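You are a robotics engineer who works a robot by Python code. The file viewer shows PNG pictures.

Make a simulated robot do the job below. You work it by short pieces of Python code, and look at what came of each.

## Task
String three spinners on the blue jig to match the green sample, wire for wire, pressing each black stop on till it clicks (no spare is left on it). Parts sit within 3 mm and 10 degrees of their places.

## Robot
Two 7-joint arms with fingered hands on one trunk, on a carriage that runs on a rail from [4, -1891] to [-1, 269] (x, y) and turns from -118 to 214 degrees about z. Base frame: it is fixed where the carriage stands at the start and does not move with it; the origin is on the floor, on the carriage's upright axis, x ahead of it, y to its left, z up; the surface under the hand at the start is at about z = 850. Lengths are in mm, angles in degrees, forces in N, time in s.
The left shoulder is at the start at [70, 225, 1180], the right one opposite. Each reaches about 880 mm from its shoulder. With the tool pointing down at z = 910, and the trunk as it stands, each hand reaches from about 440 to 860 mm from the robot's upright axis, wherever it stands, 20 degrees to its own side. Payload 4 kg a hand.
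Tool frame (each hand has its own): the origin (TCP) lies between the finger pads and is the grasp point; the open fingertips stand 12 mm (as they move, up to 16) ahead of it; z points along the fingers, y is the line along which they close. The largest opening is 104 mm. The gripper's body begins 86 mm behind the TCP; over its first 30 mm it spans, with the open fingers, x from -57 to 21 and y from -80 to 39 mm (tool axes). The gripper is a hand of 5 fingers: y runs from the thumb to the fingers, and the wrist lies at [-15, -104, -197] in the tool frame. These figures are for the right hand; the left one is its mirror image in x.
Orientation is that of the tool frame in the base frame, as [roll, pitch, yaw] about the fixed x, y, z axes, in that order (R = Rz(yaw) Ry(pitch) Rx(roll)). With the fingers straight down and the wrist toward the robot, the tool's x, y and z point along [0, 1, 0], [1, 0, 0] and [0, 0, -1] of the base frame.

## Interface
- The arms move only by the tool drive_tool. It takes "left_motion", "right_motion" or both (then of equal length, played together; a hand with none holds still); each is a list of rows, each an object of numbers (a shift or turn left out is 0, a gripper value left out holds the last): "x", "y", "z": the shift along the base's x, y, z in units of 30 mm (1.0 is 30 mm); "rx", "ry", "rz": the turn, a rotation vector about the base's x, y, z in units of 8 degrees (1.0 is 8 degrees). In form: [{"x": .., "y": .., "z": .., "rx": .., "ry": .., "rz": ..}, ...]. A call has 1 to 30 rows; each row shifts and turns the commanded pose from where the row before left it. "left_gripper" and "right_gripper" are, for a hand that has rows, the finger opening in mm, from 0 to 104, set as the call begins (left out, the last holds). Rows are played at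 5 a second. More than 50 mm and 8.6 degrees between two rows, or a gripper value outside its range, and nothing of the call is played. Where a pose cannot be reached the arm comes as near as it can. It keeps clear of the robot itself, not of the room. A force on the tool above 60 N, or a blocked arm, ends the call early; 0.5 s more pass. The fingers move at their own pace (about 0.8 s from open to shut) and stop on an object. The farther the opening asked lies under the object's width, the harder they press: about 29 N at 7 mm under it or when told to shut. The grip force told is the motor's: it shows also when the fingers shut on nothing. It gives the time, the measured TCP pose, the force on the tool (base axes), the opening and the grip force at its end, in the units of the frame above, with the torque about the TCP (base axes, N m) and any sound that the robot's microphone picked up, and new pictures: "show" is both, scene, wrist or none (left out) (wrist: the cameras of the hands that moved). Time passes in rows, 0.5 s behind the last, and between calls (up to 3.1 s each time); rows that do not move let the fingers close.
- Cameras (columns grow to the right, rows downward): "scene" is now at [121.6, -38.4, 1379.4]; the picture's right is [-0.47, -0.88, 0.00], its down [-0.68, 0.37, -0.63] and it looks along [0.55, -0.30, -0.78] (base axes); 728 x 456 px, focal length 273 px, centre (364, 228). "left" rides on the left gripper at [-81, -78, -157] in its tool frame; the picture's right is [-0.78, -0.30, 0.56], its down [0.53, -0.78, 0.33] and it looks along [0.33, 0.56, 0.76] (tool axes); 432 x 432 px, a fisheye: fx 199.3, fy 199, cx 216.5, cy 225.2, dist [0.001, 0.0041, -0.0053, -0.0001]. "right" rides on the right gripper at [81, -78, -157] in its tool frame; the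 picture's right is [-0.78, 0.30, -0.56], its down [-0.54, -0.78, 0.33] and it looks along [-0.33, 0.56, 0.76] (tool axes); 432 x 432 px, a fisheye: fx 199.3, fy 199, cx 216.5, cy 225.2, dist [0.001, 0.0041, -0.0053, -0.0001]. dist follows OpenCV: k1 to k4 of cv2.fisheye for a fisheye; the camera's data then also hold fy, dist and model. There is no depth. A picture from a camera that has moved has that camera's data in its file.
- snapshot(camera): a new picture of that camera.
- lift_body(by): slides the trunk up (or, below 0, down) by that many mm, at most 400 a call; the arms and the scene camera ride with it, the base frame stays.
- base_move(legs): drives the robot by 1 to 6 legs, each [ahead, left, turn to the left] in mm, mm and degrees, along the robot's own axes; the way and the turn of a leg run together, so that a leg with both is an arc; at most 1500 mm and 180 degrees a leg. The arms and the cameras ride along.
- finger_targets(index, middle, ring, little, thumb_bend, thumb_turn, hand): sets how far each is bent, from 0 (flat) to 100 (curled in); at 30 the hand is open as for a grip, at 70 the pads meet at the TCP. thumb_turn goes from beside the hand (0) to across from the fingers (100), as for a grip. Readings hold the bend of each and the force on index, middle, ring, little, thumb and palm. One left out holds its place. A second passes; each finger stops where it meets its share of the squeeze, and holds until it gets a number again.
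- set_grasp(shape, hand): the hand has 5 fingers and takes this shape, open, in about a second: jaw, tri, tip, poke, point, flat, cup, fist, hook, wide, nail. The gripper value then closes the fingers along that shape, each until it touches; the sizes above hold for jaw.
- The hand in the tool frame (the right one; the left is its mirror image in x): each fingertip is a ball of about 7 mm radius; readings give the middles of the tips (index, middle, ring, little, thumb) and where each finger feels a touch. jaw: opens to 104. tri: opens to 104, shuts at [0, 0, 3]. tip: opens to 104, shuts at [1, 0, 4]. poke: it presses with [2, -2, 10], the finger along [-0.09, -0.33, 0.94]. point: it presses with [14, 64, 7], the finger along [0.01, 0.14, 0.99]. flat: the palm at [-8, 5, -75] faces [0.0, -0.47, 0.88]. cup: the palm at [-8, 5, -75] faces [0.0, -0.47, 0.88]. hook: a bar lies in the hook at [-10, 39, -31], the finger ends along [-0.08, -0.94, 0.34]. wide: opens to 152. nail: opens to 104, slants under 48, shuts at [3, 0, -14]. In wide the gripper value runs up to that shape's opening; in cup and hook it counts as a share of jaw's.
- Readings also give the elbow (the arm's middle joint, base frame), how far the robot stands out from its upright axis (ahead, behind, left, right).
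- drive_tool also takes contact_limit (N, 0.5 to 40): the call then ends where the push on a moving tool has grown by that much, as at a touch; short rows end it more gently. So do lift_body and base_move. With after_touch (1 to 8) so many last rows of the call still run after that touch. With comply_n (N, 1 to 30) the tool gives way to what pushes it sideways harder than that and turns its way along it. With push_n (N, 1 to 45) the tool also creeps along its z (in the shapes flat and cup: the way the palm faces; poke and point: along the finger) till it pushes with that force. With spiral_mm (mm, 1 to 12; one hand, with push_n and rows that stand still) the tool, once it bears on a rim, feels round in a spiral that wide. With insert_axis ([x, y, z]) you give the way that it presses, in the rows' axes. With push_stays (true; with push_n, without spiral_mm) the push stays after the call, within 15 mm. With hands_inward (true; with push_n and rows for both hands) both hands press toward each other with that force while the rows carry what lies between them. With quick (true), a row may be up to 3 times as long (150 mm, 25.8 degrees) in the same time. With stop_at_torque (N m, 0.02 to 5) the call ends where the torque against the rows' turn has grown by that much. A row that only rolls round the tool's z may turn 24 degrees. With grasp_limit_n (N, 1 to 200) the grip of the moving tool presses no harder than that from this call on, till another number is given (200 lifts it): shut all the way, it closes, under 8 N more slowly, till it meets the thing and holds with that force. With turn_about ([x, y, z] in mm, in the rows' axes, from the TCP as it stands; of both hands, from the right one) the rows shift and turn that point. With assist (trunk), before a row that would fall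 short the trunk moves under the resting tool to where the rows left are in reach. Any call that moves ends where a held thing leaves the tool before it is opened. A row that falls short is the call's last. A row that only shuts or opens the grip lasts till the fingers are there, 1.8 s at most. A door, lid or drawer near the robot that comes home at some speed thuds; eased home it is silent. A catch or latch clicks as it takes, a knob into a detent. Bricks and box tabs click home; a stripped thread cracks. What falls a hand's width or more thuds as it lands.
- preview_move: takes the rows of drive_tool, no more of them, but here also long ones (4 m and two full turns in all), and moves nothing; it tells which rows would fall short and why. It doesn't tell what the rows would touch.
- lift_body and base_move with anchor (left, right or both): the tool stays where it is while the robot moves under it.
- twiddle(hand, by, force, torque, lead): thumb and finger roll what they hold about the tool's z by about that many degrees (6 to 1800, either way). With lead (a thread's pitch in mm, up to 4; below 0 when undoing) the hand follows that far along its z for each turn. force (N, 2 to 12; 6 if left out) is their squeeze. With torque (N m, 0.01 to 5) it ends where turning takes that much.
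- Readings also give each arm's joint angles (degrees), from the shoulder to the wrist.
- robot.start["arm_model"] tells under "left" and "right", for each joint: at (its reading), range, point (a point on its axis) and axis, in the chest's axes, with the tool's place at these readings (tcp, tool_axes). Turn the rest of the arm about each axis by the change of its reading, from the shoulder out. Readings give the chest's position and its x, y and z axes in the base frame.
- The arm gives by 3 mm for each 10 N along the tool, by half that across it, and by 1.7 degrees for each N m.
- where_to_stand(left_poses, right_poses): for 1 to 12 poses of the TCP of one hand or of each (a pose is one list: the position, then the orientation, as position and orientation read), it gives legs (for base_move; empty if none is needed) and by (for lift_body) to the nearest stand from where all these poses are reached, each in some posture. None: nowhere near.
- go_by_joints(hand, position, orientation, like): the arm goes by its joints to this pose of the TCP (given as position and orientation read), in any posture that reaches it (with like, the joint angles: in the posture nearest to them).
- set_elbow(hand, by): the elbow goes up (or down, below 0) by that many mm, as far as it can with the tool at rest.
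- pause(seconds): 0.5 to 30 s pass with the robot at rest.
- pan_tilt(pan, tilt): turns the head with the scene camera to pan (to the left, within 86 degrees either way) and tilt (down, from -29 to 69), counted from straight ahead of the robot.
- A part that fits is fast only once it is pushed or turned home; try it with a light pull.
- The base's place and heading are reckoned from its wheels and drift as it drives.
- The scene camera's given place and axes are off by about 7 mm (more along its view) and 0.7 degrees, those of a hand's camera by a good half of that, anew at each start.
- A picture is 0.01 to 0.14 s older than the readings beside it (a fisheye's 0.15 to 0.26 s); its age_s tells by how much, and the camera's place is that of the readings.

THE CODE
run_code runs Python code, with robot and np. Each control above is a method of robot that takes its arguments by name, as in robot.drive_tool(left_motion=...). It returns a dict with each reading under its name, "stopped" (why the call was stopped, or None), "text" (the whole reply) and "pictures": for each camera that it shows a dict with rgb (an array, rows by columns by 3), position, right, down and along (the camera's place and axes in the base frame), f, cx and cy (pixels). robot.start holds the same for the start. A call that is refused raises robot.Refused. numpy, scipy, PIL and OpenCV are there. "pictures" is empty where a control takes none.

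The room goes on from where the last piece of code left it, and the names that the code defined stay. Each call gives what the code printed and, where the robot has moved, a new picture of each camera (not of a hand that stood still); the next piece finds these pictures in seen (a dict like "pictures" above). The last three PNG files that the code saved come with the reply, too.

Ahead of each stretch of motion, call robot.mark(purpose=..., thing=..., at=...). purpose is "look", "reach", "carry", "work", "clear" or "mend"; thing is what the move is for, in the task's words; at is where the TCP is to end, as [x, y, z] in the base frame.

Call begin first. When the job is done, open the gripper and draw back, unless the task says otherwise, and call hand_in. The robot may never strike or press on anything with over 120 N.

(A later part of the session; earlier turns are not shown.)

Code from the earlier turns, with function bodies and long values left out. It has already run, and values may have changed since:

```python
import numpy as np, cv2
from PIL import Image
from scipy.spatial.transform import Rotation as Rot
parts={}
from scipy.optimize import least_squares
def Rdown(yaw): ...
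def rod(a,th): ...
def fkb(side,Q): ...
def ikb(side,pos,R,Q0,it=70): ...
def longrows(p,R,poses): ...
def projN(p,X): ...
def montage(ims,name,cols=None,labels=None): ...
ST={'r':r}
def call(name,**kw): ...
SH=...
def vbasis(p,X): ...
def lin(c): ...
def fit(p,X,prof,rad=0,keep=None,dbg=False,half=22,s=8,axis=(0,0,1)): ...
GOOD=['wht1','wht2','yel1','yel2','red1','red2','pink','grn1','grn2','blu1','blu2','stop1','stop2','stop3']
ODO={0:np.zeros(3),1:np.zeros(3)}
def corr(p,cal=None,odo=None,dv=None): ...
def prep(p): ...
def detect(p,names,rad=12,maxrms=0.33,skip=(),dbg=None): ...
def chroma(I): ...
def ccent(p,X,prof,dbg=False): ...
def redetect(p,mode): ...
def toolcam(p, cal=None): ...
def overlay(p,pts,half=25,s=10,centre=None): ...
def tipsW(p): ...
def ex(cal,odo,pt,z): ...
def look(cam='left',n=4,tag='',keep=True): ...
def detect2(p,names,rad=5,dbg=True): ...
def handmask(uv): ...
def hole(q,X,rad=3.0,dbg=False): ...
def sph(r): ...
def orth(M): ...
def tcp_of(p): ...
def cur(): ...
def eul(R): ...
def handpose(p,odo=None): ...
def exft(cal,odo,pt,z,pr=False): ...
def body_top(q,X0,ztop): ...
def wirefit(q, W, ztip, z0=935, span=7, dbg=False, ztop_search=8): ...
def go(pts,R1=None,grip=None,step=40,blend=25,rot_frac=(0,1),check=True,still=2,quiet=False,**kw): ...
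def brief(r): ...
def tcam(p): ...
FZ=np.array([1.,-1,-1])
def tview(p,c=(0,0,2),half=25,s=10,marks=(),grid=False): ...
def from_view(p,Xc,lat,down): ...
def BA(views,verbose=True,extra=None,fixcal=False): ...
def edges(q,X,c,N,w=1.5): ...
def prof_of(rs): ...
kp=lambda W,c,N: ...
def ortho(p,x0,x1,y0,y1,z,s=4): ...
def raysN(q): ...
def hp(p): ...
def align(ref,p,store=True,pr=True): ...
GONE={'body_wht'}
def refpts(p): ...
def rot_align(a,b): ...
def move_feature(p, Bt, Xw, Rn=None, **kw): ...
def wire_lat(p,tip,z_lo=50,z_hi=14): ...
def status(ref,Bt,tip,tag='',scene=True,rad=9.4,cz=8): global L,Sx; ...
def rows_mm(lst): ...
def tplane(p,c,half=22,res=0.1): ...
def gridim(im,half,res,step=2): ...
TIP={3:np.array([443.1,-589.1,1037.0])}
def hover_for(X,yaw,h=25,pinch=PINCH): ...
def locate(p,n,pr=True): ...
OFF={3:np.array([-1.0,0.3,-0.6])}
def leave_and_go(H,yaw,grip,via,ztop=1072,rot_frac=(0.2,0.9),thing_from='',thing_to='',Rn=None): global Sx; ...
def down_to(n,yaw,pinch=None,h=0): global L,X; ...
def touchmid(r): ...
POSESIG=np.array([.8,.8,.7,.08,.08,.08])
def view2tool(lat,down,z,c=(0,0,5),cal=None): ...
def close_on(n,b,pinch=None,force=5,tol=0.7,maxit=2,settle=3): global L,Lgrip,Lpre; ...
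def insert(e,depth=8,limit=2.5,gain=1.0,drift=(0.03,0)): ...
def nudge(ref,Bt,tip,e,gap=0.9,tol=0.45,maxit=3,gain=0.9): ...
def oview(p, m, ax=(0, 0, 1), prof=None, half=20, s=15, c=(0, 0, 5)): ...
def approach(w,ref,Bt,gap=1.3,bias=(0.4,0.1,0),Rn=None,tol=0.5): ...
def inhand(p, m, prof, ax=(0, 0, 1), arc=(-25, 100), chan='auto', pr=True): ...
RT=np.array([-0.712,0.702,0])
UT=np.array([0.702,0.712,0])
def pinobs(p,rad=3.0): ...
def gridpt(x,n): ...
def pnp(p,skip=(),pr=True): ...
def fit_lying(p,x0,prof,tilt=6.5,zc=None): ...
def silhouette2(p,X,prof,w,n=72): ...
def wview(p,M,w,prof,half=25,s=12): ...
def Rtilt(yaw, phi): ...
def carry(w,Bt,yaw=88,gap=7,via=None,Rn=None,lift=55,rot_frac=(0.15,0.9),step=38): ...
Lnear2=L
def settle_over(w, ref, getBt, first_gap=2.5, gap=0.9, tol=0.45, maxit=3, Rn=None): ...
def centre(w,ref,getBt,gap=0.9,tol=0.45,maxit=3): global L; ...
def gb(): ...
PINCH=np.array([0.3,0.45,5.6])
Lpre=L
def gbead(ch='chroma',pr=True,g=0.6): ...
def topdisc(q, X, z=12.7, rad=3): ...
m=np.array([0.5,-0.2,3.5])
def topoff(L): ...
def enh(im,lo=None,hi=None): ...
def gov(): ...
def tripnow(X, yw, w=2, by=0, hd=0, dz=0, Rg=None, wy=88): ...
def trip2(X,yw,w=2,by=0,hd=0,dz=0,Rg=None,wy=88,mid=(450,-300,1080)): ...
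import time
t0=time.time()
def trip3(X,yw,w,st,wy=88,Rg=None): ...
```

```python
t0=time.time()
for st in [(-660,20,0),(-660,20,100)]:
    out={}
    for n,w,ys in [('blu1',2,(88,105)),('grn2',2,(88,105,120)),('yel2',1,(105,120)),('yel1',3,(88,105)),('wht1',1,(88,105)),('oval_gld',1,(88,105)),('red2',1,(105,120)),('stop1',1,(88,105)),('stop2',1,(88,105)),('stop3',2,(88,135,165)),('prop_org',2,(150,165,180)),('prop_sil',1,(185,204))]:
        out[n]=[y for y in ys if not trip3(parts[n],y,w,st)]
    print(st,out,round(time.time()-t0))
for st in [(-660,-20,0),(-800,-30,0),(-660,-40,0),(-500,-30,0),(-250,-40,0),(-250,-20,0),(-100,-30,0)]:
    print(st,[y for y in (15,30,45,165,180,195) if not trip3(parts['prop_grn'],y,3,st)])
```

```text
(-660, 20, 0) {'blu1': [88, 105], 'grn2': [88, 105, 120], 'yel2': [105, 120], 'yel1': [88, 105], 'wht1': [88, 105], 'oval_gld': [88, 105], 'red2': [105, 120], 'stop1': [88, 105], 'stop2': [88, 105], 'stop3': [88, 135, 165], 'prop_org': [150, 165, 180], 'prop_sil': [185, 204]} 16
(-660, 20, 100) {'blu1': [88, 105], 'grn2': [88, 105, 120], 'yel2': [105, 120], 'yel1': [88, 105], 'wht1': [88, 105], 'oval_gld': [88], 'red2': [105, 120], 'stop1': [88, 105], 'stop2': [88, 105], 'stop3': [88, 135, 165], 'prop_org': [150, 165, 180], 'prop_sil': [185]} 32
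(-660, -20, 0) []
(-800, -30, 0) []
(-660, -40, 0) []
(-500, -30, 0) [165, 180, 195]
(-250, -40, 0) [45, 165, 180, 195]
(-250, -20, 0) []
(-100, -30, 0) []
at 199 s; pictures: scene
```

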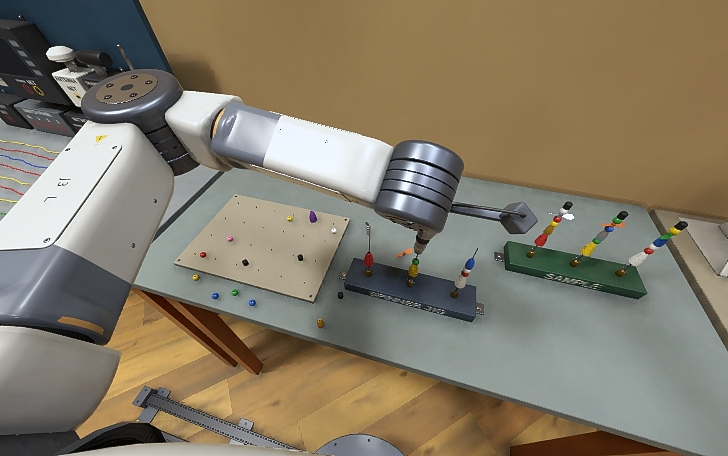

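```python
p0,R0=cur()
robot.mark(purpose='clear',thing='silver oval',at=[p0[0],p0[1],1092])
up=1092-p0[2]
r=call('drive_tool',left_motion=rows_mm([(0,0,0),(0,0,0)]+[(0,0,up*f) for f in (0.12,0.3,0.38,0.2)]),left_gripper=21); brief(r)
Sx=look('scene',3,keep=False)
H=hover_for(parts['blu1'],88,25)
robot.mark(purpose='reach',thing='blue bead',at=list(H))
r=call('base_move',legs=[[-34.5,-146,13.2]]); brief(r); print(r['robot x, y, heading'],r['chest position'],r['chest axes'],r['right_position'])
montage([overlay(Sx,[(TIP[2],0.5)],75,5,centre=(441,-490,950))],'a.png')
```

```text
t 201.0 stop None pos [444.6, -499.2, 1091.6] [-179.9, -0.1, 88.0] F [-0.6, -0.1, -0.7] None gap 22.6 0.1 touch None q [ 104.   17.  -82.  118. -110.   95.  -90.]
t 202.8 stop None pos [431.0, -553.9, 1092.7] [-179.9, -0.2, 100.8] F [0.8, -0.5, -0.2] None gap 22.6 0.1 touch None q [ 104.   17.  -82.  118. -110.   95.  -90.]
[-0.9, -662.0, 19.8] [1.9, -662.4, 1179.7] [[0.9406, 0.3394, 0.0001], [-0.3394, 0.9406, 0.0012], [0.0003, -0.0012, 1.0]] [549.6, -964.5, 1261.1]
at 203 s; pictures: scene, right, left, a.png
```

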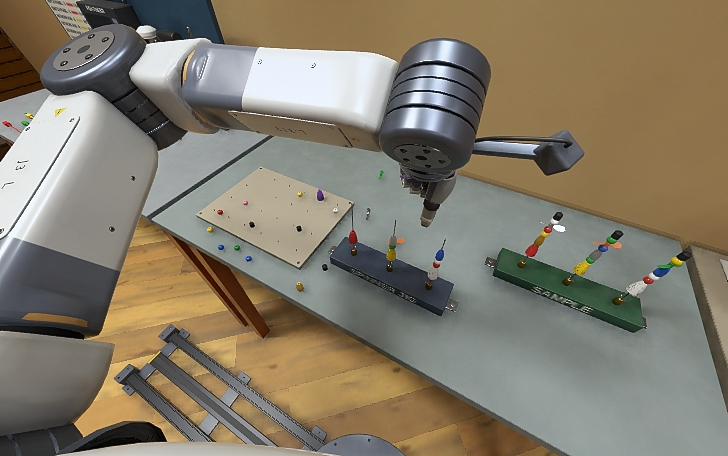

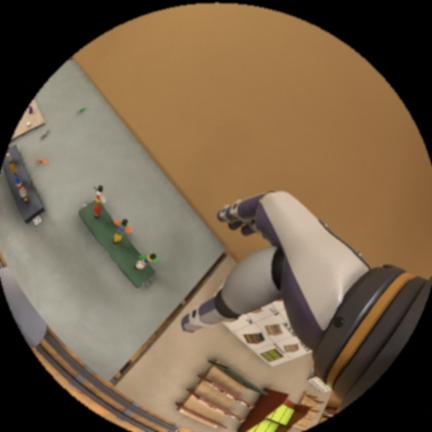

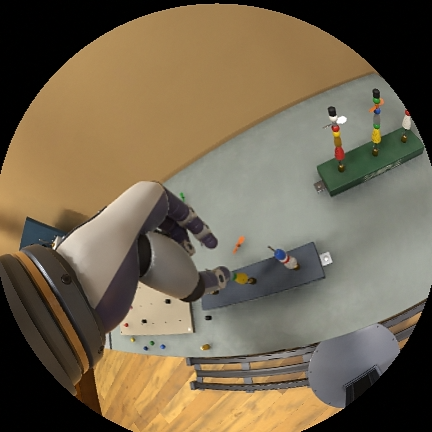

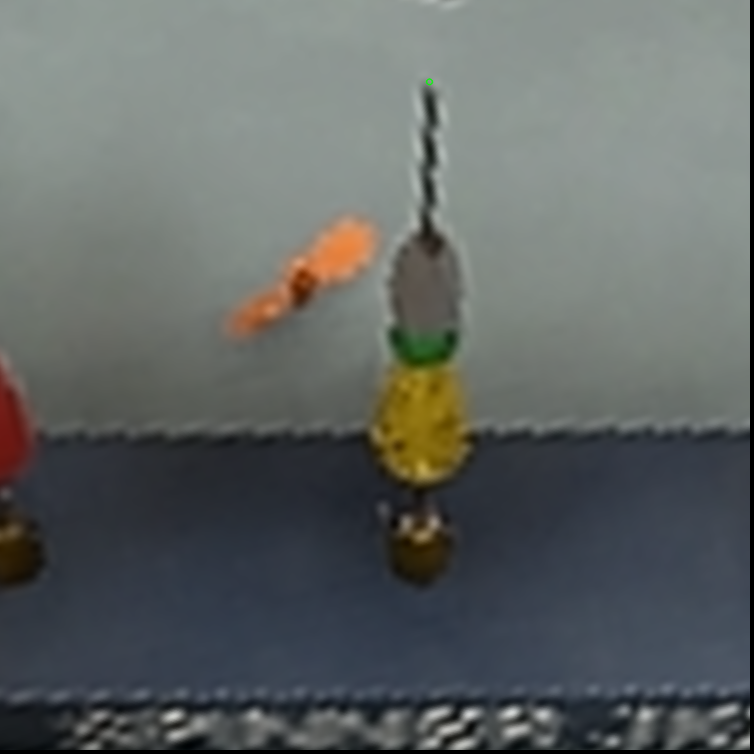

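```python
STAND=2; ODO[2]=np.zeros(3)
S2=look('scene',6,tag='stand2'); L2=look('left',6,tag='stand2')
names=[n for n in GOOD if n not in GONE]
def lite(p): return {k:p[k] for k in('position','right','down','along','f','cx','cy','fy','dist','model','cam','stand','r') if k in p}
def fit_odo(views,st,rad=5,reps=2):
    for rep in range(reps):
        for p in views: p['obs']={}; detect2(p,[n for n in GOOD if n not in GONE],rad=rad if rep==0 else 3,dbg=False)
        vs=[p for p in views if p['obs']]
        def f(x,full=False):
            R=[]; det=[]
            for k,p in enumerate(vs):
                dv=x[3+6*k:9+6*k]; ns=list(p['obs']); e=projN(corr(lite(p),odo=x[:3],dv=dv),np.array([parts[n] for n in ns]))-np.array([p['obs'][n] for n in ns]); det.append((p['cam'],p['tag'],dict(zip(ns,np.linalg.norm(e,axis=1).round(2).tolist()))))
                e=e/0.2; m_=np.linalg.norm(e,axis=1)[:,None]; R+=[(e/np.sqrt(np.sqrt(1+(m_/2)**2))).ravel(),dv/POSESIG]
            R.append(x[:3]/[5,8,.6]); return det if full else np.concatenate(R)
        s=least_squares(f,np.r_[ODO[st],np.concatenate([p['dv'] for p in vs])]); ODO[st]=s.x[:3]
        for k,p in enumerate(vs): p['dv']=s.x[3+6*k:9+6*k]
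    with np.printoptions(precision=2): print('odo',ODO[st],np.sqrt(np.diag(np.linalg.inv(s.jac.T@s.jac)))[:3],[p['dv'] for p in vs],f(s.x,True))
fit_odo([S2,L2],2)
montage([overlay(S2,[(TIP[w],0.8) for w in(1,2,3)],110,4,centre=(441,-500,960)),overlay(L2,[(TIP[w],0.8) for w in(2,3)],70,6,centre=(441,-560,990))],'a.png')
```

```text
odo [0.22 1.26 0.09] [0.78 0.89 0.09] [array([-0.43, -0.35, -0.01, -0.03,  0.01,  0.02]), array([ 0.43,  0.36, -0.2 , -0.04, -0.03, -0.03])] [('scene', 'stand2', {'yel1': 0.17, 'yel2': 0.09, 'red2': 0.05, 'pink': 0.2, 'grn2': 0.1, 'blu1': 0.26, 'blu2': 0.09, 'stop1': 0.11, 'stop2': 0.19, 'stop3': 0.07}), ('left', 'stand2', {'yel2': 0.12, 'red2': 0.03, 'grn2': 0.1, 'blu1': 0.05, 'blu2': 0.07, 'stop2': 0.02, 'stop3': 0.29})]
at 203 s; pictures: a.png
```

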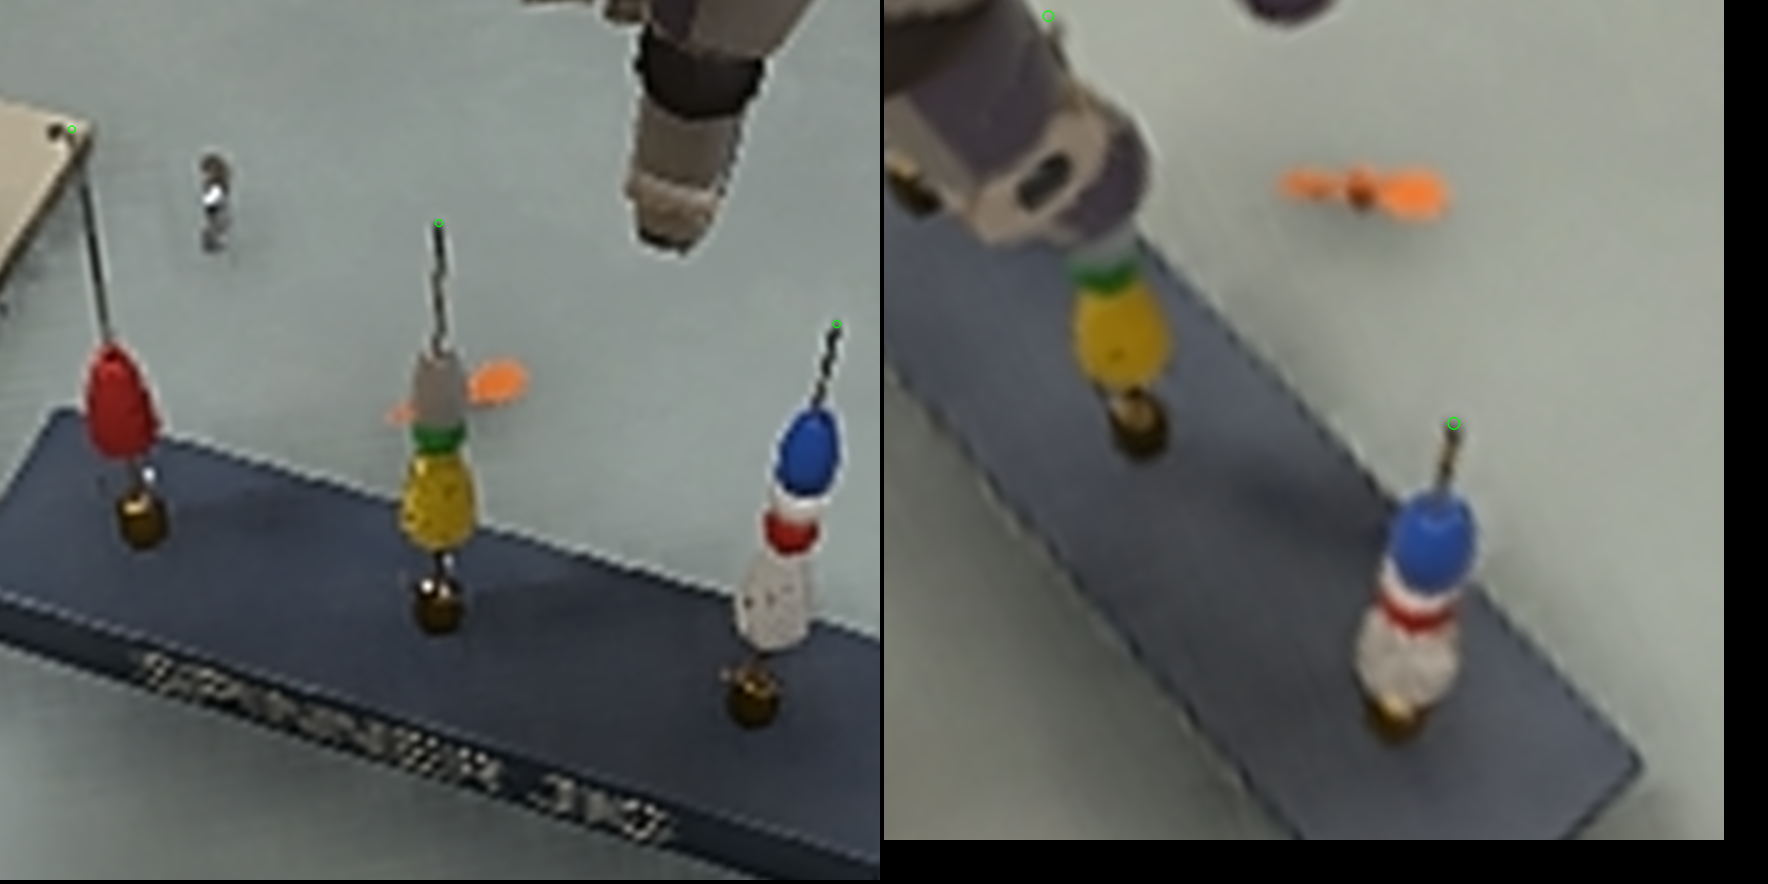

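```python
def W2B(X):
    od=ODO[STAND]; c0=np.array([450,-300,0.]); return c0+rod([0,0,1],-np.radians(od[2]))@(np.array(X,float)-[od[0],od[1],0]-c0)
H=W2B(hover_for(parts['blu1'],88,25,PINCH))
robot.mark(purpose='reach',thing='blue bead',at=list(H))
r=go([(405,-340,1088),(H[0]+6,H[1]-8,H[2]+60),H],88,step=45,blend=60,still=3,rot_frac=(0.05,0.8))
L=look(tag='hov_blu1'); pnp(L,skip=('blu1',)); X=locate(L,'blu1')
montage([overlay(L,[(X,6.65)],30,10)],'a.png')
```

```text
t 205.9 stop None pos [318.9, -194.4, 889.8] [-179.9, 0.3, 88.2] F [-0.2, 0.1, 0.3] [0.04, 0.4, -0.53] gap 22.6 0.0 touch None q [  72.   86.  -89.  123. -116.   42. -155.]
pnp {'yel1': 0.17, 'stop1': 0.09, 'stop3': 0.03} pins [0.26 0.3  0.13 0.64 0.39] dv [-0.33 -1.45 -0.59  0.02  0.02 -0.05] sd [0.33 0.2  0.33]
blu1 at [ 320.  -191.3  856.7] was [ 320.1 -191.4  856.7] in tool [3.39, 2.65, 32.02]
at 206 s; pictures: scene, left, a.png
```

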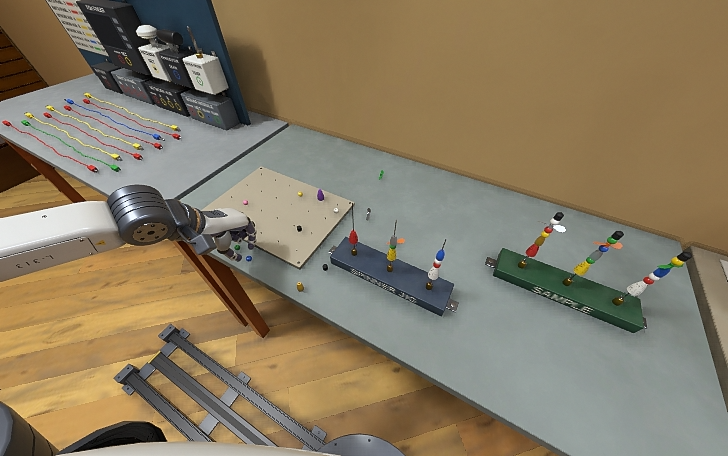

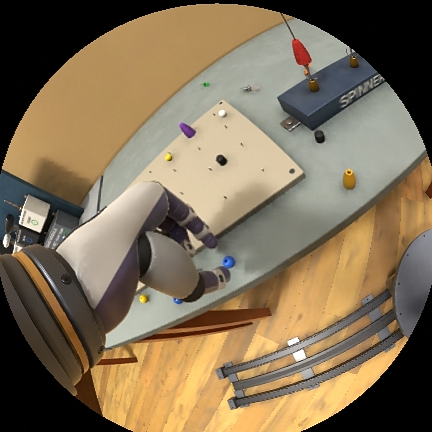

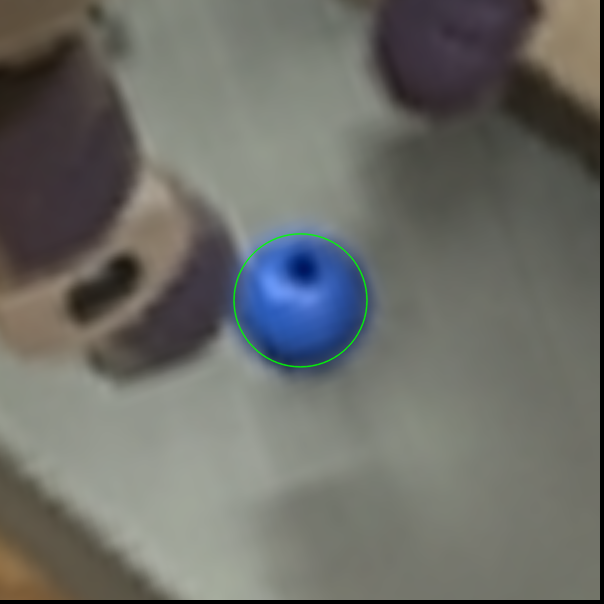

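```python
parts['blu1']=X
def grab_bead(n,yaw,h=0.3):
    global m,L
    robot.mark(purpose='reach',thing={'blu':'blue','grn':'green','yel':'yellow','red':'red','wht':'white'}[n[:3]]+' bead',at=list(parts[n]+[0,0,5.6]))
    b=down_to(n,yaw,PINCH,h); X=locate(L,n); T,R=handpose(L)
    if np.linalg.norm(X-parts[n])>1.5: print('moved?'); montage([overlay(L,[(X,6.65)],30,10)],'a.png'); return None
    parts[n]=(parts[n]+X)/2; b=R.T@(parts[n]-T)
    b,c=close_on(n,b,PINCH+[0,0,0.2],force=5,tol=0.8,maxit=1)
    m=np.array([b[0],b[1],b[2]]); Bt=gbead()
    montage([oview(Lpre,m,prof=SH['bead']),oview(L,m,prof=SH['bead'])],'a.png'); return Bt
Bt=grab_bead('blu1',88)
```

```text
shift [2.22, 2.88, -26.14]
t 207.7 stop None pos [322.2, -188.9, 862.2] [179.5, -0.1, 87.7] F [0.1, 1.2, 0.5] [0.17, -0.46, 0.36] gap 22.7 0.0 touch [[-3.2, 19.7, 11.8], None, None, None, None] q [  69.   84.  -91.  120. -120.   37. -154.]
pnp {'yel1': 0.12, 'stop1': 0.14} pins [0.23 0.08 0.19 0.09 0.25 0.32 0.14] dv [ 0.02 -0.36 -0.32 -0.01  0.02 -0.02] sd [0.46 0.2  0.36]
part in tool (map) [-1.91, -2.03, 4.86]
blu1 at [ 320.  -191.5  856.7] was [ 320.  -191.3  856.7] in tool [-2.11, -1.98, 4.86]
centred by [-2.55, -2.22, 0.91]
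now in tool [-0.37, 1.21, 5.08]
t 210.3 stop None pos [319.9, -190.7, 862.9] [179.5, -0.1, 87.7] F [0.0, 0.0, 1.1] [-0.08, -0.06, 0.96] gap 5.8 5.2 touch [[-1.2, 3.2, 5.2], None, None, None, [-0.9, -7.2, 3.9]] q [  69.   85.  -91.  121. -120.   37. -154.]
[[-0.9, 8.7, 3.8], [8.7, -2.7, -56.4], [25.1, -7.4, -62.8], [35.4, -6.7, -68.0], [0.1, -12.8, 2.7]]
old place in tool [0.09, 1.36, 5.26]
touch mid [-1.1 -2.   4.5]
  in hand [-1.94, 0.94] top hole -2.4 -1.65 tilt 0.36 -0.96
at 210 s; pictures: scene, left, a.png
```

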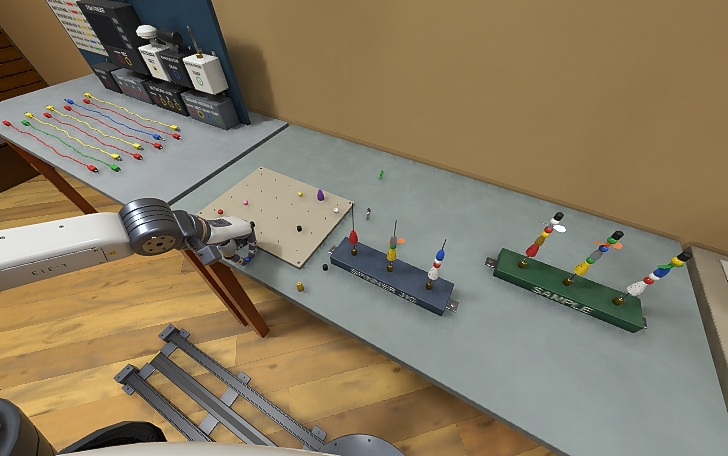

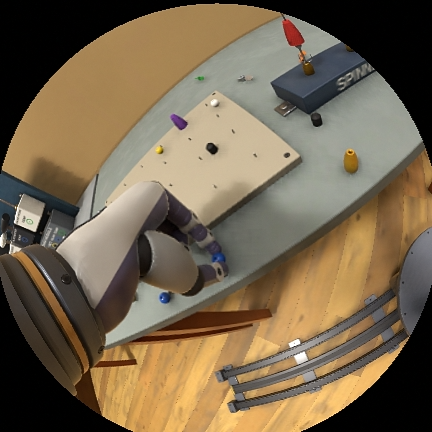

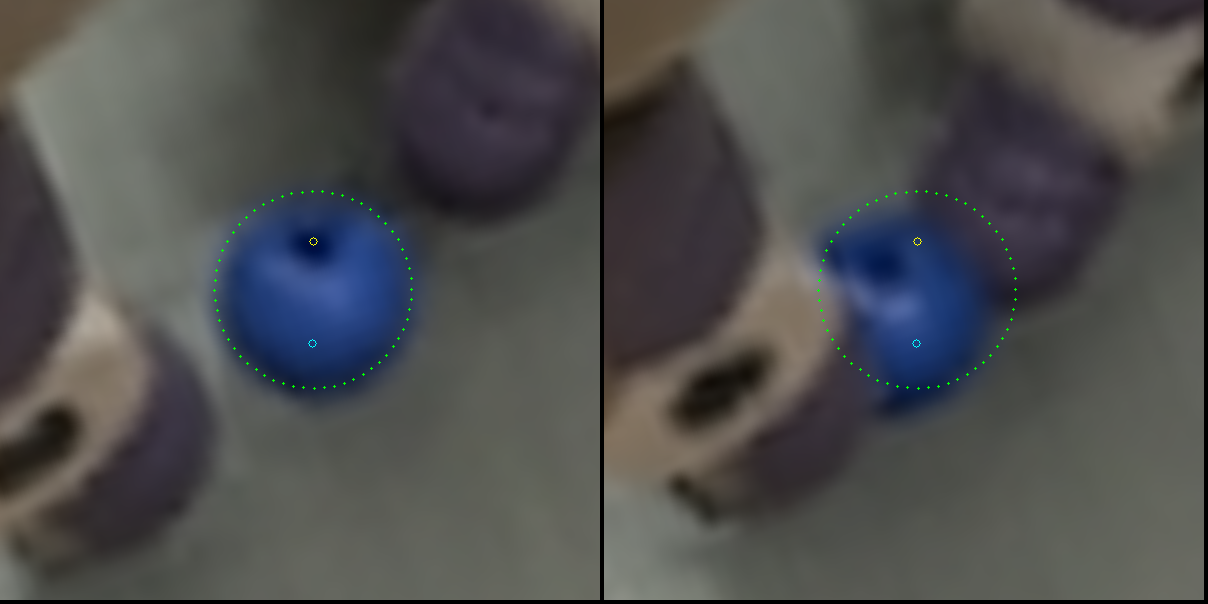

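```python
GONE.add('blu1')
def remeasure(ch='chroma',n=2):
    global m
    for i in range(n):
        s=inhand(L,m,SH['bead'],chan=ch,pr=False); m=m+s[0]*RT-s[1]/0.81*UT
    print('m',m.round(2))
m=np.array([0.35,-1.3,5.3]); remeasure(); Bt=gbead(); Lg2=L
for w in OFF: OFF[w]=np.array([-0.5,-1.1,-0.6])
robot.mark(purpose='carry',thing='blue bead to wire 2',at=[441.8,-499.4,1056])
r=carry(2,Bt,88,gap=7,via=[(385,-320,1080),(430,-455,1090)],lift=55); print(r['left_fingertips'])
L=look(keep=False); Bt=gbead(); e=status(Lnear2,Bt,TIP[2],scene=False)
montage([oview(Lg2,m,prof=SH['bead']),oview(L,m,prof=SH['bead'])],'a.png')
```

```text
m [ 0.7 -1.1  5.3]
  in hand [0.0, -0.0] top hole -0.3 -2.82 tilt 0.2 -0.73
t 214.0 stop None pos [440.2, -500.3, 1054.9] [-180.0, 0.0, 87.6] F [-0.1, 0.3, 0.6] [0.06, -0.05, 0.15] gap 5.4 4.8 touch [[-1.0, 4.4, 4.6], None, None, None, [-2.1, -7.3, 4.4]] q [  97.   29.  -84.  122. -115.   83. -108.]
[[-0.9, 8.7, 3.8], [8.9, -3.5, -57.3], [24.6, -5.3, -63.8], [36.9, -5.7, -68.6], [-0.8, -13.2, 3.1]]
  in hand [0.3, 0.65] top hole 0.5 -2.42 tilt -0.3 -0.48
align 17946 cc 0.85 [-1.57 -1.15  1.1  -0.04 -0.01 -0.13] sd [0.05 0.07 0.05 0.01 0.01 0.01]
hole-tip (world) [-3.27, -1.84, 4.96] eul [-180.     0.    87.7]
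at 214 s; pictures: scene, left, b.png, a.png
```

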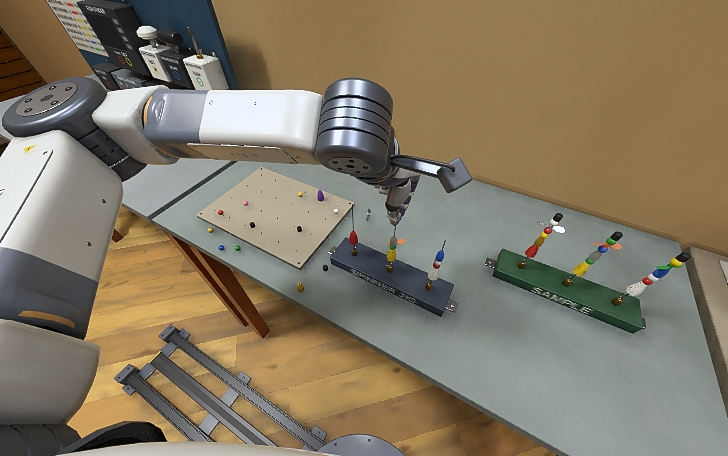

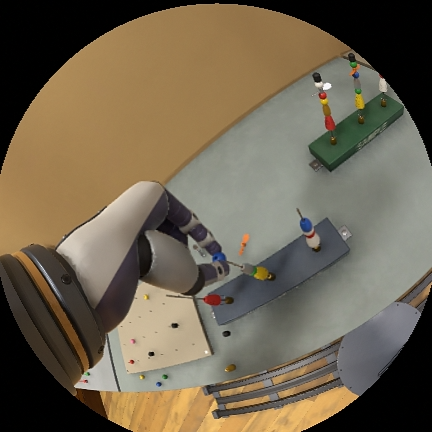

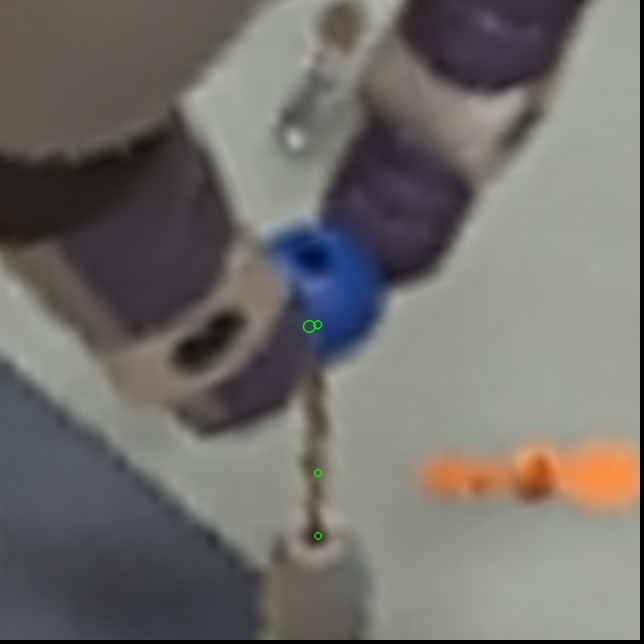

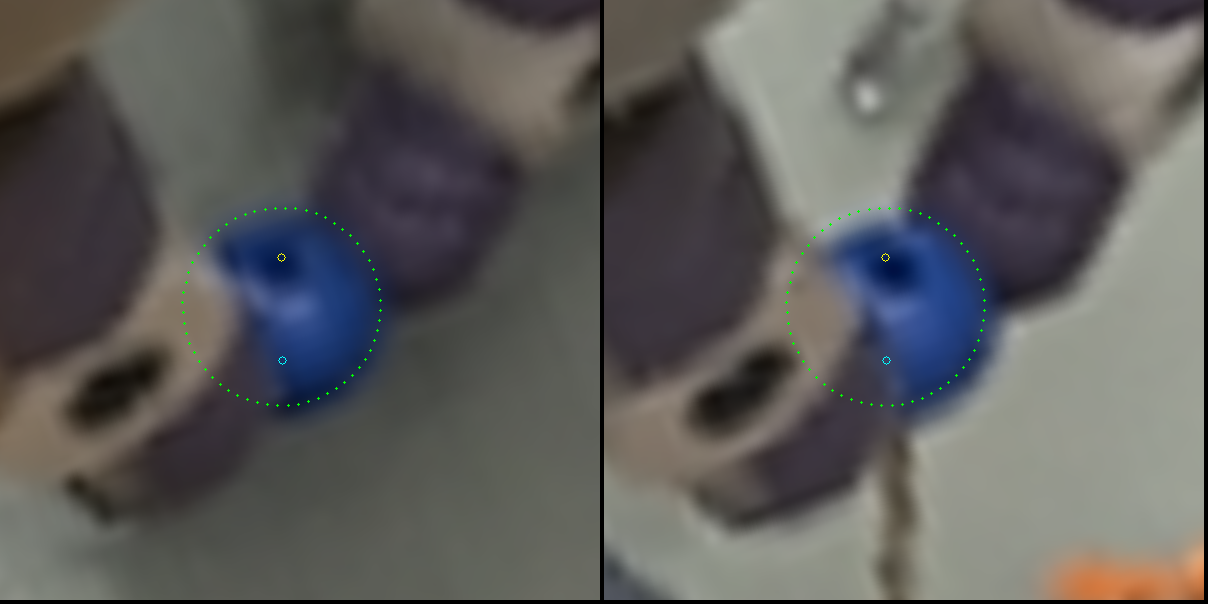

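```python
def gbead(ch=None,pr=True,g=0.5):
    s1=inhand(L,m,SH['bead'],chan='chroma',pr=False); s2=inhand(L,m,SH['bead'],chan='auto',pr=False,arc=(-15,80)); s=(s1+s2)/2 if ch is None else s1 if ch=='chroma' else s2
    q=tcam(L); h=hole(q,(m-[0,0,5.5])*FZ); a,r_,d,D=vbasis(q,m*FZ); hl=(h['X']-m*FZ)@r_; hd=(h['X']-m*FZ)@d
    tl=np.clip(s[0]-hl-0.1,-1.2,1.2); td=np.clip(s[1]-(hd+3.4),-1.2,1.2)
    if pr: print('  in hand',s1.round(2).tolist(),s2.round(2).tolist(),'top hole',hl.round(2),hd.round(2),'tilt',tl.round(2),td.round(2))
    return m+[0,0,6.4]+(s[0]+g*tl)*RT-(s[1]+0.5*g*td)/0.81*UT
e,Bt=settle_over(2,Lnear2,gbead,first_gap=2.4,gap=0.9,tol=0.7,maxit=2)
```

```text
in hand [0.3, 0.65] [0.87, 1.08] top hole 0.5 -2.42 tilt -0.01 -0.11
shift [3.26, 2.46, -2.56]
t 214.9 stop None pos [444.8, -499.2, 1051.4] [-180.0, 0.0, 87.6] F [0.2, -0.2, -0.1] [-0.05, 0.23, 0.02] gap 5.4 5.1 touch [[-0.8, 4.6, 4.9], None, None, None, [-1.8, -6.9, 4.5]] q [  96.   30.  -84.  121. -115.   82. -109.]
  in hand [0.29, 0.62] [0.85, 1.09] top hole 0.5 -2.42 tilt -0.03 -0.12
hole-tip [0.46, -0.03, 2.79]
  in hand [0.17, 0.56] [0.65, 1.04] top hole 0.4 -2.62 tilt -0.09 0.02
hole-tip [0.23, 0.06, 1.78]
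at 216 s; pictures: scene, left, a.png
```

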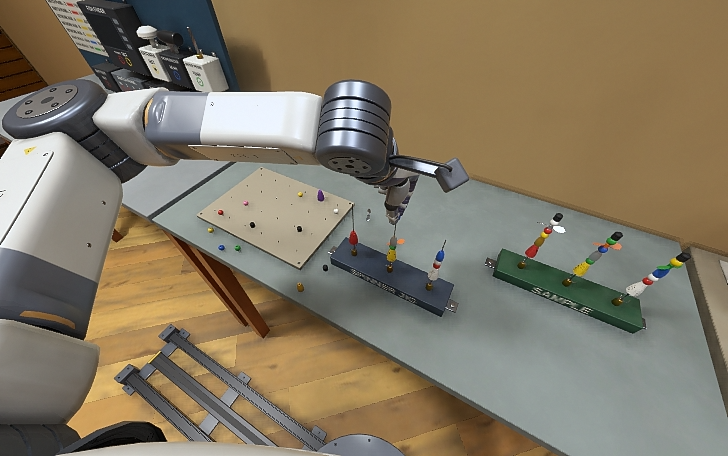

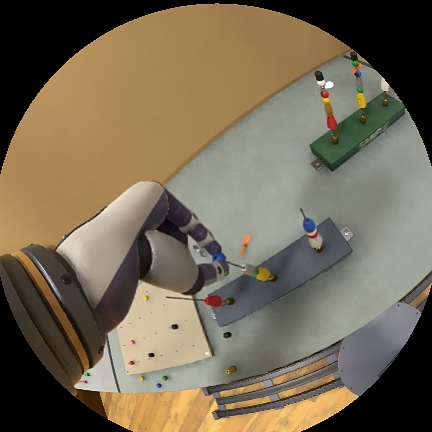

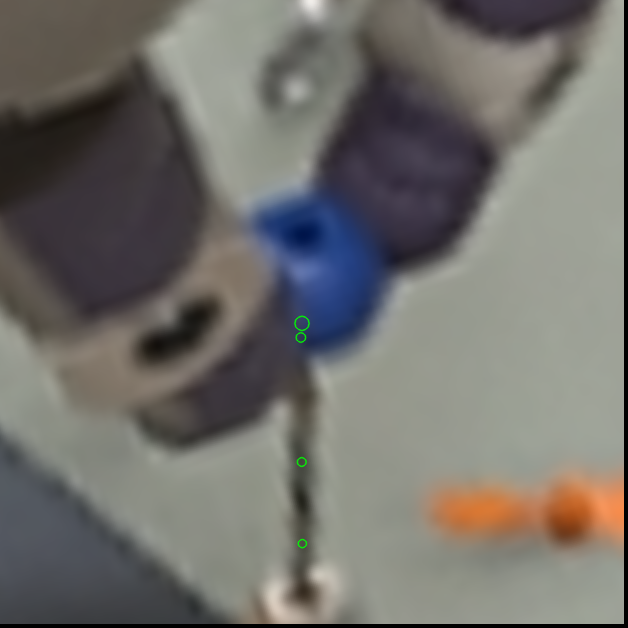

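```python
robot.mark(purpose='work',thing='thread blue bead on wire 2',at=[441.8,-499.4,1021])
r=insert(e,depth=27,limit=2.5,gain=0.5,drift=(0.0,0))
e2=status(Lnear2,Bt,TIP[2],scene=False)
```

```text
t 218.7 stop None pos [442.5, -498.5, 1022.1] [-179.9, 0.0, 87.9] F [-0.5, -0.6, 0.5] None gap 4.8 4.9 touch [[-1.0, 4.2, 4.4], None, None, None, [-0.5, -8.3, 5.0]] q [  94.   30.  -86.  122. -120.   81. -108.]
align 16983 cc 0.85 [ 0.24 -2.62  0.92  0.1   0.04 -0.07] sd [0.05 0.08 0.05 0.01 0.01 0.01]
hole-tip (world) [0.1, -0.19, -26.02] eul [-179.8   -0.1   88. ]
at 219 s; pictures: scene, left, b.png
```

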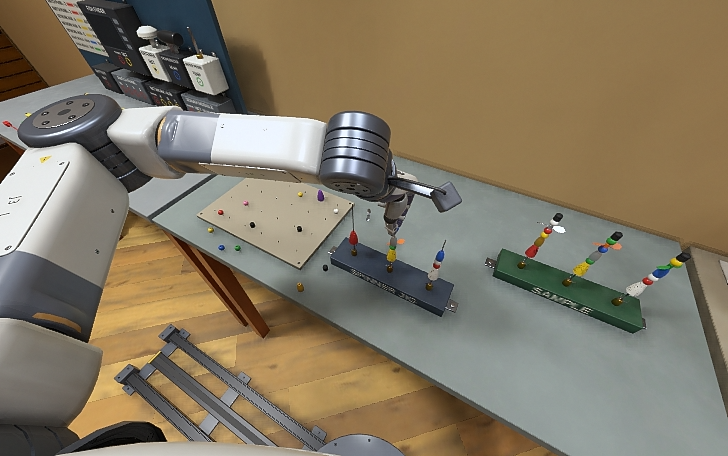

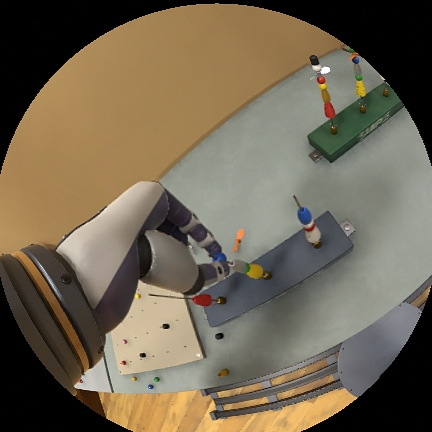

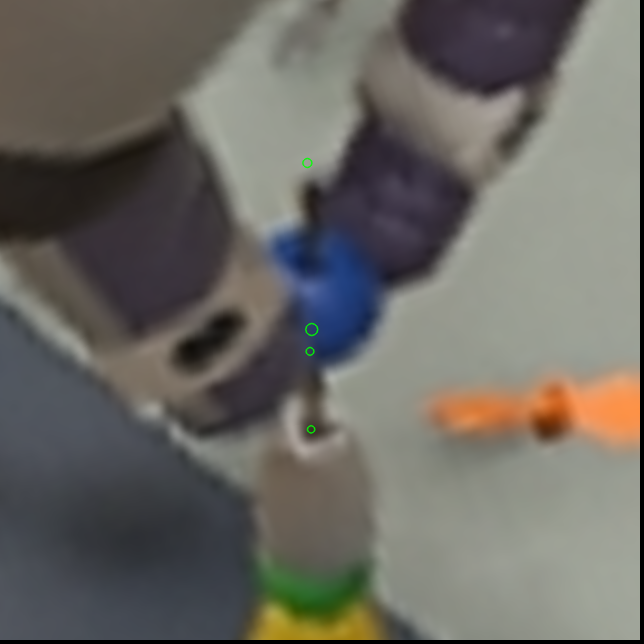

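```python
print(robot.start['arm_model']['left'])
Sx=look('scene',4,keep=False); r=ST['r']
def chest(r): return np.array(r['chest position']),orth(np.array(r['chest axes']).T)
def armgeo(q,r=None):
    r=ST['r'] if r is None else r; c,Rc=chest(r)
    p,Rq,pts,J=fkb('left',np.array([q],float)); ax=J[0,3:,:].T; ax=ax/np.linalg.norm(ax,axis=1)[:,None]
    return c+Rc@p[0],Rc@Rq[0],c+pts[0]@Rc.T,ax@Rc.T
p_,R_,pts,ax=armgeo(r['left_joint angles']); print(p_,r['left_position']); print(pts); print(ax.round(2))
```

```text
{'at': [117.27, 17.97, -77.66, 83.98, -100.29, 98.17, -115.7], 'range': [[-66.0, 170.0], [-23.0, 147.0], [-147.0, 147.0], [2.0, 144.0], [-164.0, 164.0], [-115.0, 115.0], [-172.0, 172.0]], 'point': [[70.0, 155.0, 0.0], [70.0, 225.0, 0.0], [156.2, 256.5, 44.5], [360.8, 311.3, 154.7], [403.7, 228.1, 200.8], [459.8, 34.0, 281.8], [492.9, 34.0, 237.8]], 'axis': [[0.0, -1.0, 0.0], [-0.4582, 0.0, 0.8889], [-0.8455, -0.3085, -0.4358], [0.5062, -0.2033, -0.8381], [-0.2577, 0.8917, -0.372], [0.7194, 0.4341, 0.5423], [-0.6019, -0.0002, 0.7986]], 'slides': [False, False, False, False, False, False, False], 'tcp': [564.2, 19.1, 84.5], 'tool_axes': [[-0.0005, 1.0, -0.0001], [1.0, 0.0005, 0.0001], [0.0001, -0.0001, -1.0]]}
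[ 445.  -498.5 1022. ] [442.5, -498.5, 1022.1]
[[  15.9 -493.  1181.5]
 [  -7.9 -427.2 1181.5]
 [  57.9 -349.5 1187. ]
 [ 226.7 -181.2 1201.4]
 [ 276.4 -272.7 1208.5]
 [ 341.5 -480.1 1219.5]
 [ 374.5 -481.3 1175.5]]
[[ 0.3 -0.9  0. ]
 [-0.1 -0.   1. ]
 [-0.7 -0.8 -0.1]
 [ 0.1 -0.  -1. ]
 [-0.3  0.9 -0.1]
 [ 0.8  0.3  0.6]
 [-0.6  0.   0.8]]
at 219 s; pictures: none, as the robot has not moved
```

```python
def cyl(c,a,rad,h0,h1,n=36,m_=2):
    a=a/np.linalg.norm(a); u=np.cross(a,[0.3,0.2,0.9]); u/=np.linalg.norm(u); v=np.cross(a,u); t=np.linspace(0,2*np.pi,n,endpoint=False)
    return np.concatenate([c+a*h+rad*(np.cos(t)[:,None]*u+np.sin(t)[:,None]*v) for h in np.linspace(h0,h1,m_)])
def drawarm(S,r,box,s=3):
    p_,R_,pts,ax=armgeo(r['left_joint angles'],r); off=np.array(r['left_position'])-p_; pts=pts+off
    q=corr(S,odo=np.zeros(3)); x0,y0,x1,y1=box; im=cv2.resize(S['rgb'][y0:y1,x0:x1],None,fx=s,fy=s,interpolation=cv2.INTER_CUBIC)
    P=[(cyl(pts[5],ax[5],31,-36,36),(0,255,0)),(cyl(pts[5],ax[4],32,-200,-40,m_=3),(255,0,0))]
    for X,col in P:
        for u in projN(q,X): cv2.circle(im,(int((u[0]+.5-x0)*s),int((u[1]+.5-y0)*s)),1,col,-1)
    return im
Image.fromarray(drawarm(Sx,r,(130,80,480,260),4)).save('a.png')
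Image.fromarray(drawarm(S2,S2['r'],(130,20,600,240),3)).save('b.png')
```

```text
at 219 s; pictures: a.png, b.png
```

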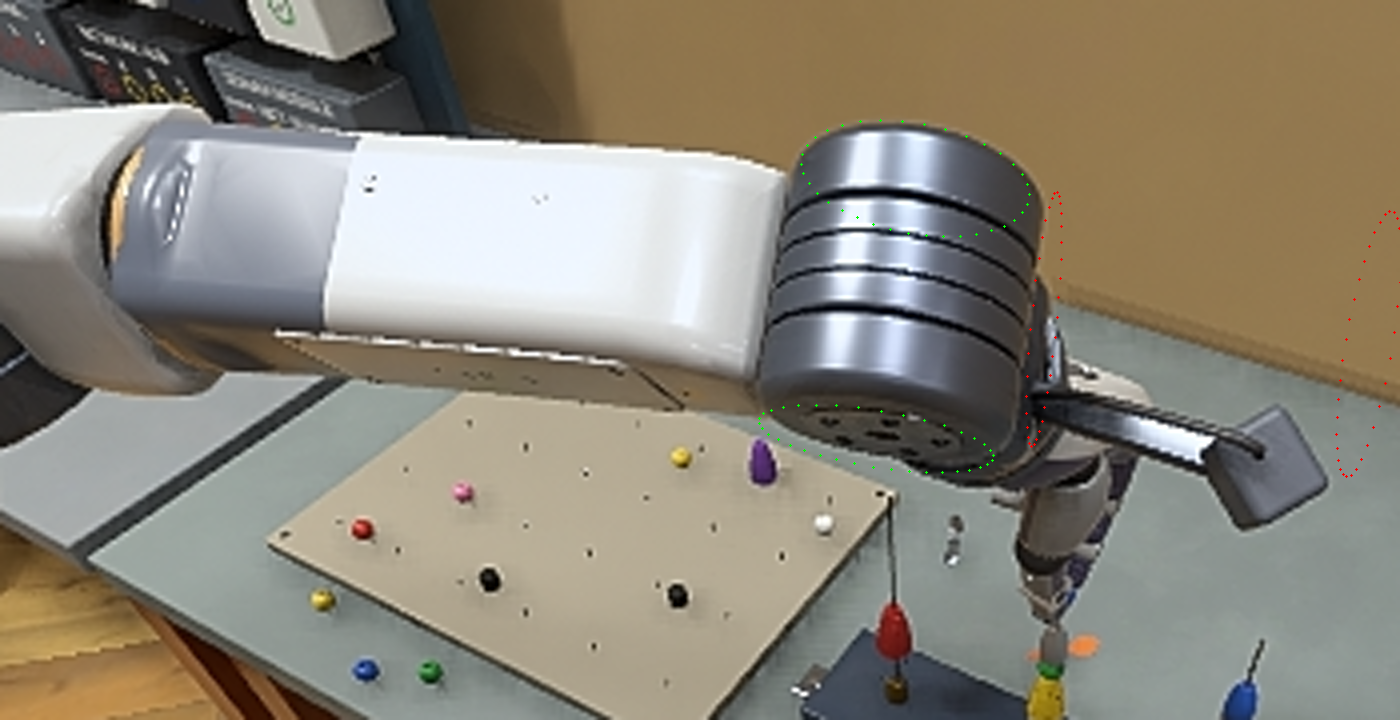

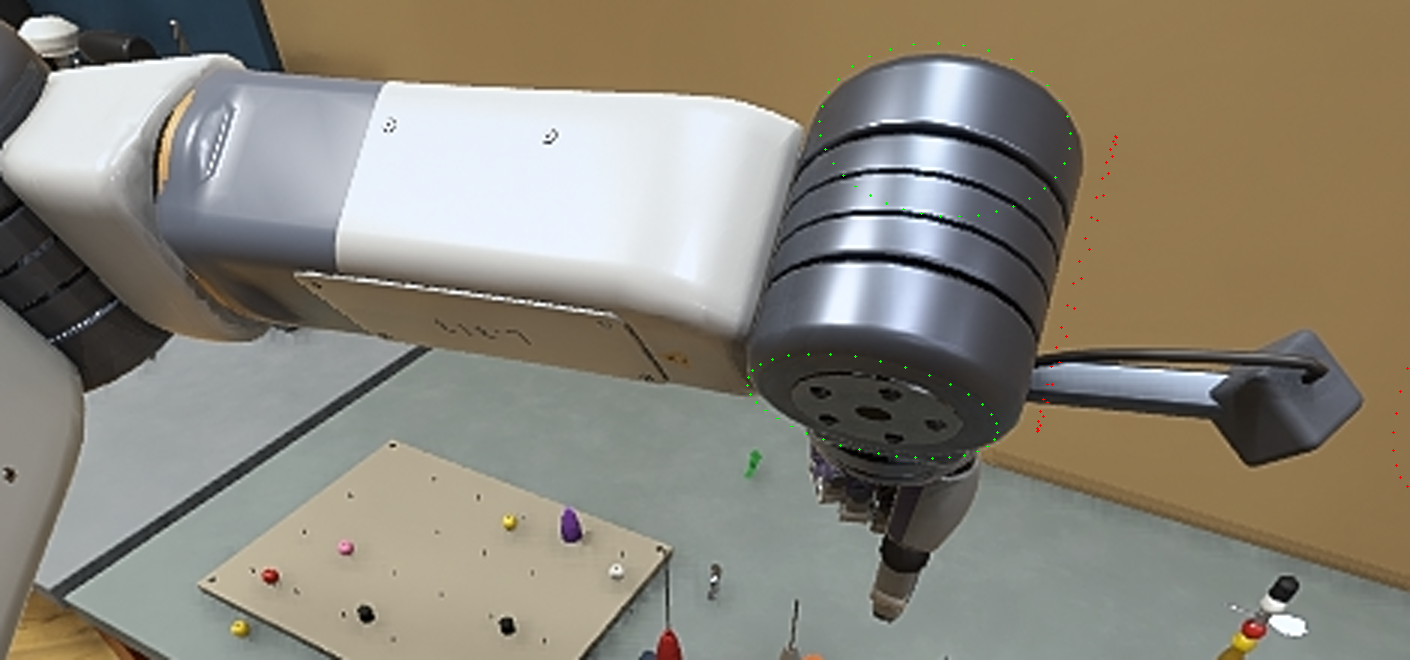

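```python
def segd(P,a,b):
    d=b-a; t=np.clip((P-a)@d/(d@d),0,1); return np.linalg.norm(P-(a+t[:,None]*d),axis=1)
WP=np.concatenate([np.c_[np.tile(TIP[w][:2],(30,1)),np.linspace(880,1037,30)] for w in (1,2,3)])
def clear(q,dz=0,top=None):
    p,R,pts,ax=armgeo(q); p=p+[0,0,dz]; pts=pts+[0,0,dz]; Wr=pts[5]; P=WP
    d=P-Wr; h=d@ax[5]; rr=np.linalg.norm(d-h[:,None]*ax[5],axis=1); wr=np.hypot(np.maximum(np.abs(h)-36,0),np.maximum(rr-36,0)).min()
    fa=segd(P,Wr,pts[4]).min()-38; fl=segd(P,Wr,Wr-ax[6]*95).min()-42
    Tt=(P-p)@R; bx=np.linalg.norm(np.maximum(np.maximum(np.array([-24,-80,-129])-Tt,Tt-np.array([58,65,-20])),0),axis=1).min()
    cm=segd(P,p+R@np.array([-81,-78,-157.]),Wr-ax[6]*50).min()-22
    return dict(wrist=round(wr),fore=round(fa),flange=round(fl),hand=round(bx),cam=round(cm),elbow=pts[3].round().tolist())
def follow(q,poses,dz=0,n=25):
    c,Rc=chest(ST['r']); c=c+[0,0,dz]; Q=np.array([q],float); p0,R0,_,_=armgeo(q); p0=p0+[0,0,dz]
    for X,R1 in poses:
        rv=Rot.from_matrix(R1@R0.T).as_rotvec()
        for u in np.linspace(0,1,n)[1:]:
            P=p0+(np.array(X)-p0)*u; R=Rot.from_rotvec(rv*u).as_matrix()@R0
            Q,err,mg,el=ikb('left',(Rc.T@(P-c))[None],(Rc.T@R)[None],Q,it=3)
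        p0=np.array(X,float); R0=R1
    return Q[0],err[0]
qn=ST['r']['left_joint angles']
# check the follower against a real move: here -> blue bead grip
print(follow(qn,[((442,-499,1090),Rdown(88)),((405,-340,1088),Rdown(88)),((320,-191,862),Rdown(88))])[0].round(),'real [69 85 -91 121 -120 37 -154]')
print(Rtilt(90,15).round(2))
Xo=np.array([535,-468,862.])
for dz in (0,90):
  for yw in (150,165,180):
    for ph in (0,15):
        Rg=Rtilt(yw,-ph); q_,er=follow(qn,[((442,-499,1090+dz*0),Rdown(88)),((535,-468,1040),Rg),(Xo,Rg)],dz)
        print(dz,yw,ph,q_.round(),clear(q_,dz))
```

```text
[  71.   85.  -94.  121. -120.   37. -153.] real [69 85 -91 121 -120 37 -154]
[[ 0.   1.   0. ]
 [ 1.  -0.  -0.3]
 [-0.3  0.  -1. ]]
0 150 0 [  82.    8. -101.   86. -128.   97.  -58.] {'wrist': 10, 'fore': -3, 'flange': 8, 'hand': 7, 'cam': 28, 'elbow': [300.0, -289.0, 1133.0]}
0 150 15 [  84.   -1. -105.   72. -119.  102.  -70.] {'wrist': 35, 'fore': 11, 'flange': 34, 'hand': 14, 'cam': 68, 'elbow': [319.0, -338.0, 1144.0]}
0 165 0 [  83.    3. -102.   79. -122.  102.  -47.] {'wrist': 25, 'fore': 4, 'flange': 19, 'hand': 24, 'cam': 48, 'elbow': [310.0, -314.0, 1136.0]}
0 165 15 [  88.   -6. -111.   62. -106.  103.  -60.] {'wrist': 57, 'fore': 27, 'flange': 57, 'hand': 31, 'cam': 86, 'elbow': [326.0, -366.0, 1160.0]}
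0 180 0 [  87.   -2. -108.   71. -109.  102.  -36.] {'wrist': 43, 'fore': 19, 'flange': 38, 'hand': 35, 'cam': 67, 'elbow': [321.0, -341.0, 1157.0]}
0 180 15 [  90.  -11. -118.   52.  -92.  103.  -53.] {'wrist': 82, 'fore': 40, 'flange': 69, 'hand': 42, 'cam': 105, 'elbow': [331.0, -394.0, 1170.0]}
90 150 0 [  71.    6. -102.   78. -139.   92.  -59.] {'wrist': 10, 'fore': 0, 'flange': 8, 'hand': 7, 'cam': 28, 'elbow': [288.0, -305.0, 1157.0]}
90 150 15 [  73.   -4. -105.   63. -129.   97.  -71.] {'wrist': 35, 'fore': 16, 'flange': 34, 'hand': 14, 'cam': 68, 'elbow': [309.0, -357.0, 1167.0]}
90 165 0 [  70.    1. -100.   71. -134.   98.  -50.] {'wrist': 25, 'fore': 6, 'flange': 19, 'hand': 24, 'cam': 48, 'elbow': [296.0, -330.0, 1152.0]}
90 165 15 [  74.   -9. -107.   52. -120.  100.  -63.] {'wrist': 55, 'fore': 27, 'flange': 57, 'hand': 31, 'cam': 86, 'elbow': [315.0, -385.0, 1172.0]}
90 180 0 [  73.   -4. -104.   62. -123.  100.  -39.] {'wrist': 42, 'fore': 19, 'flange': 38, 'hand': 35, 'cam': 67, 'elbow': [309.0, -357.0, 1168.0]}
90 180 15 [  75.  -14. -112.   39. -108.  100.  -57.] {'wrist': 82, 'fore': 39, 'flange': 69, 'hand': 42, 'cam': 105, 'elbow': [320.0, -416.0, 1179.0]}
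at 219 s; pictures: none, as the robot has not moved
```

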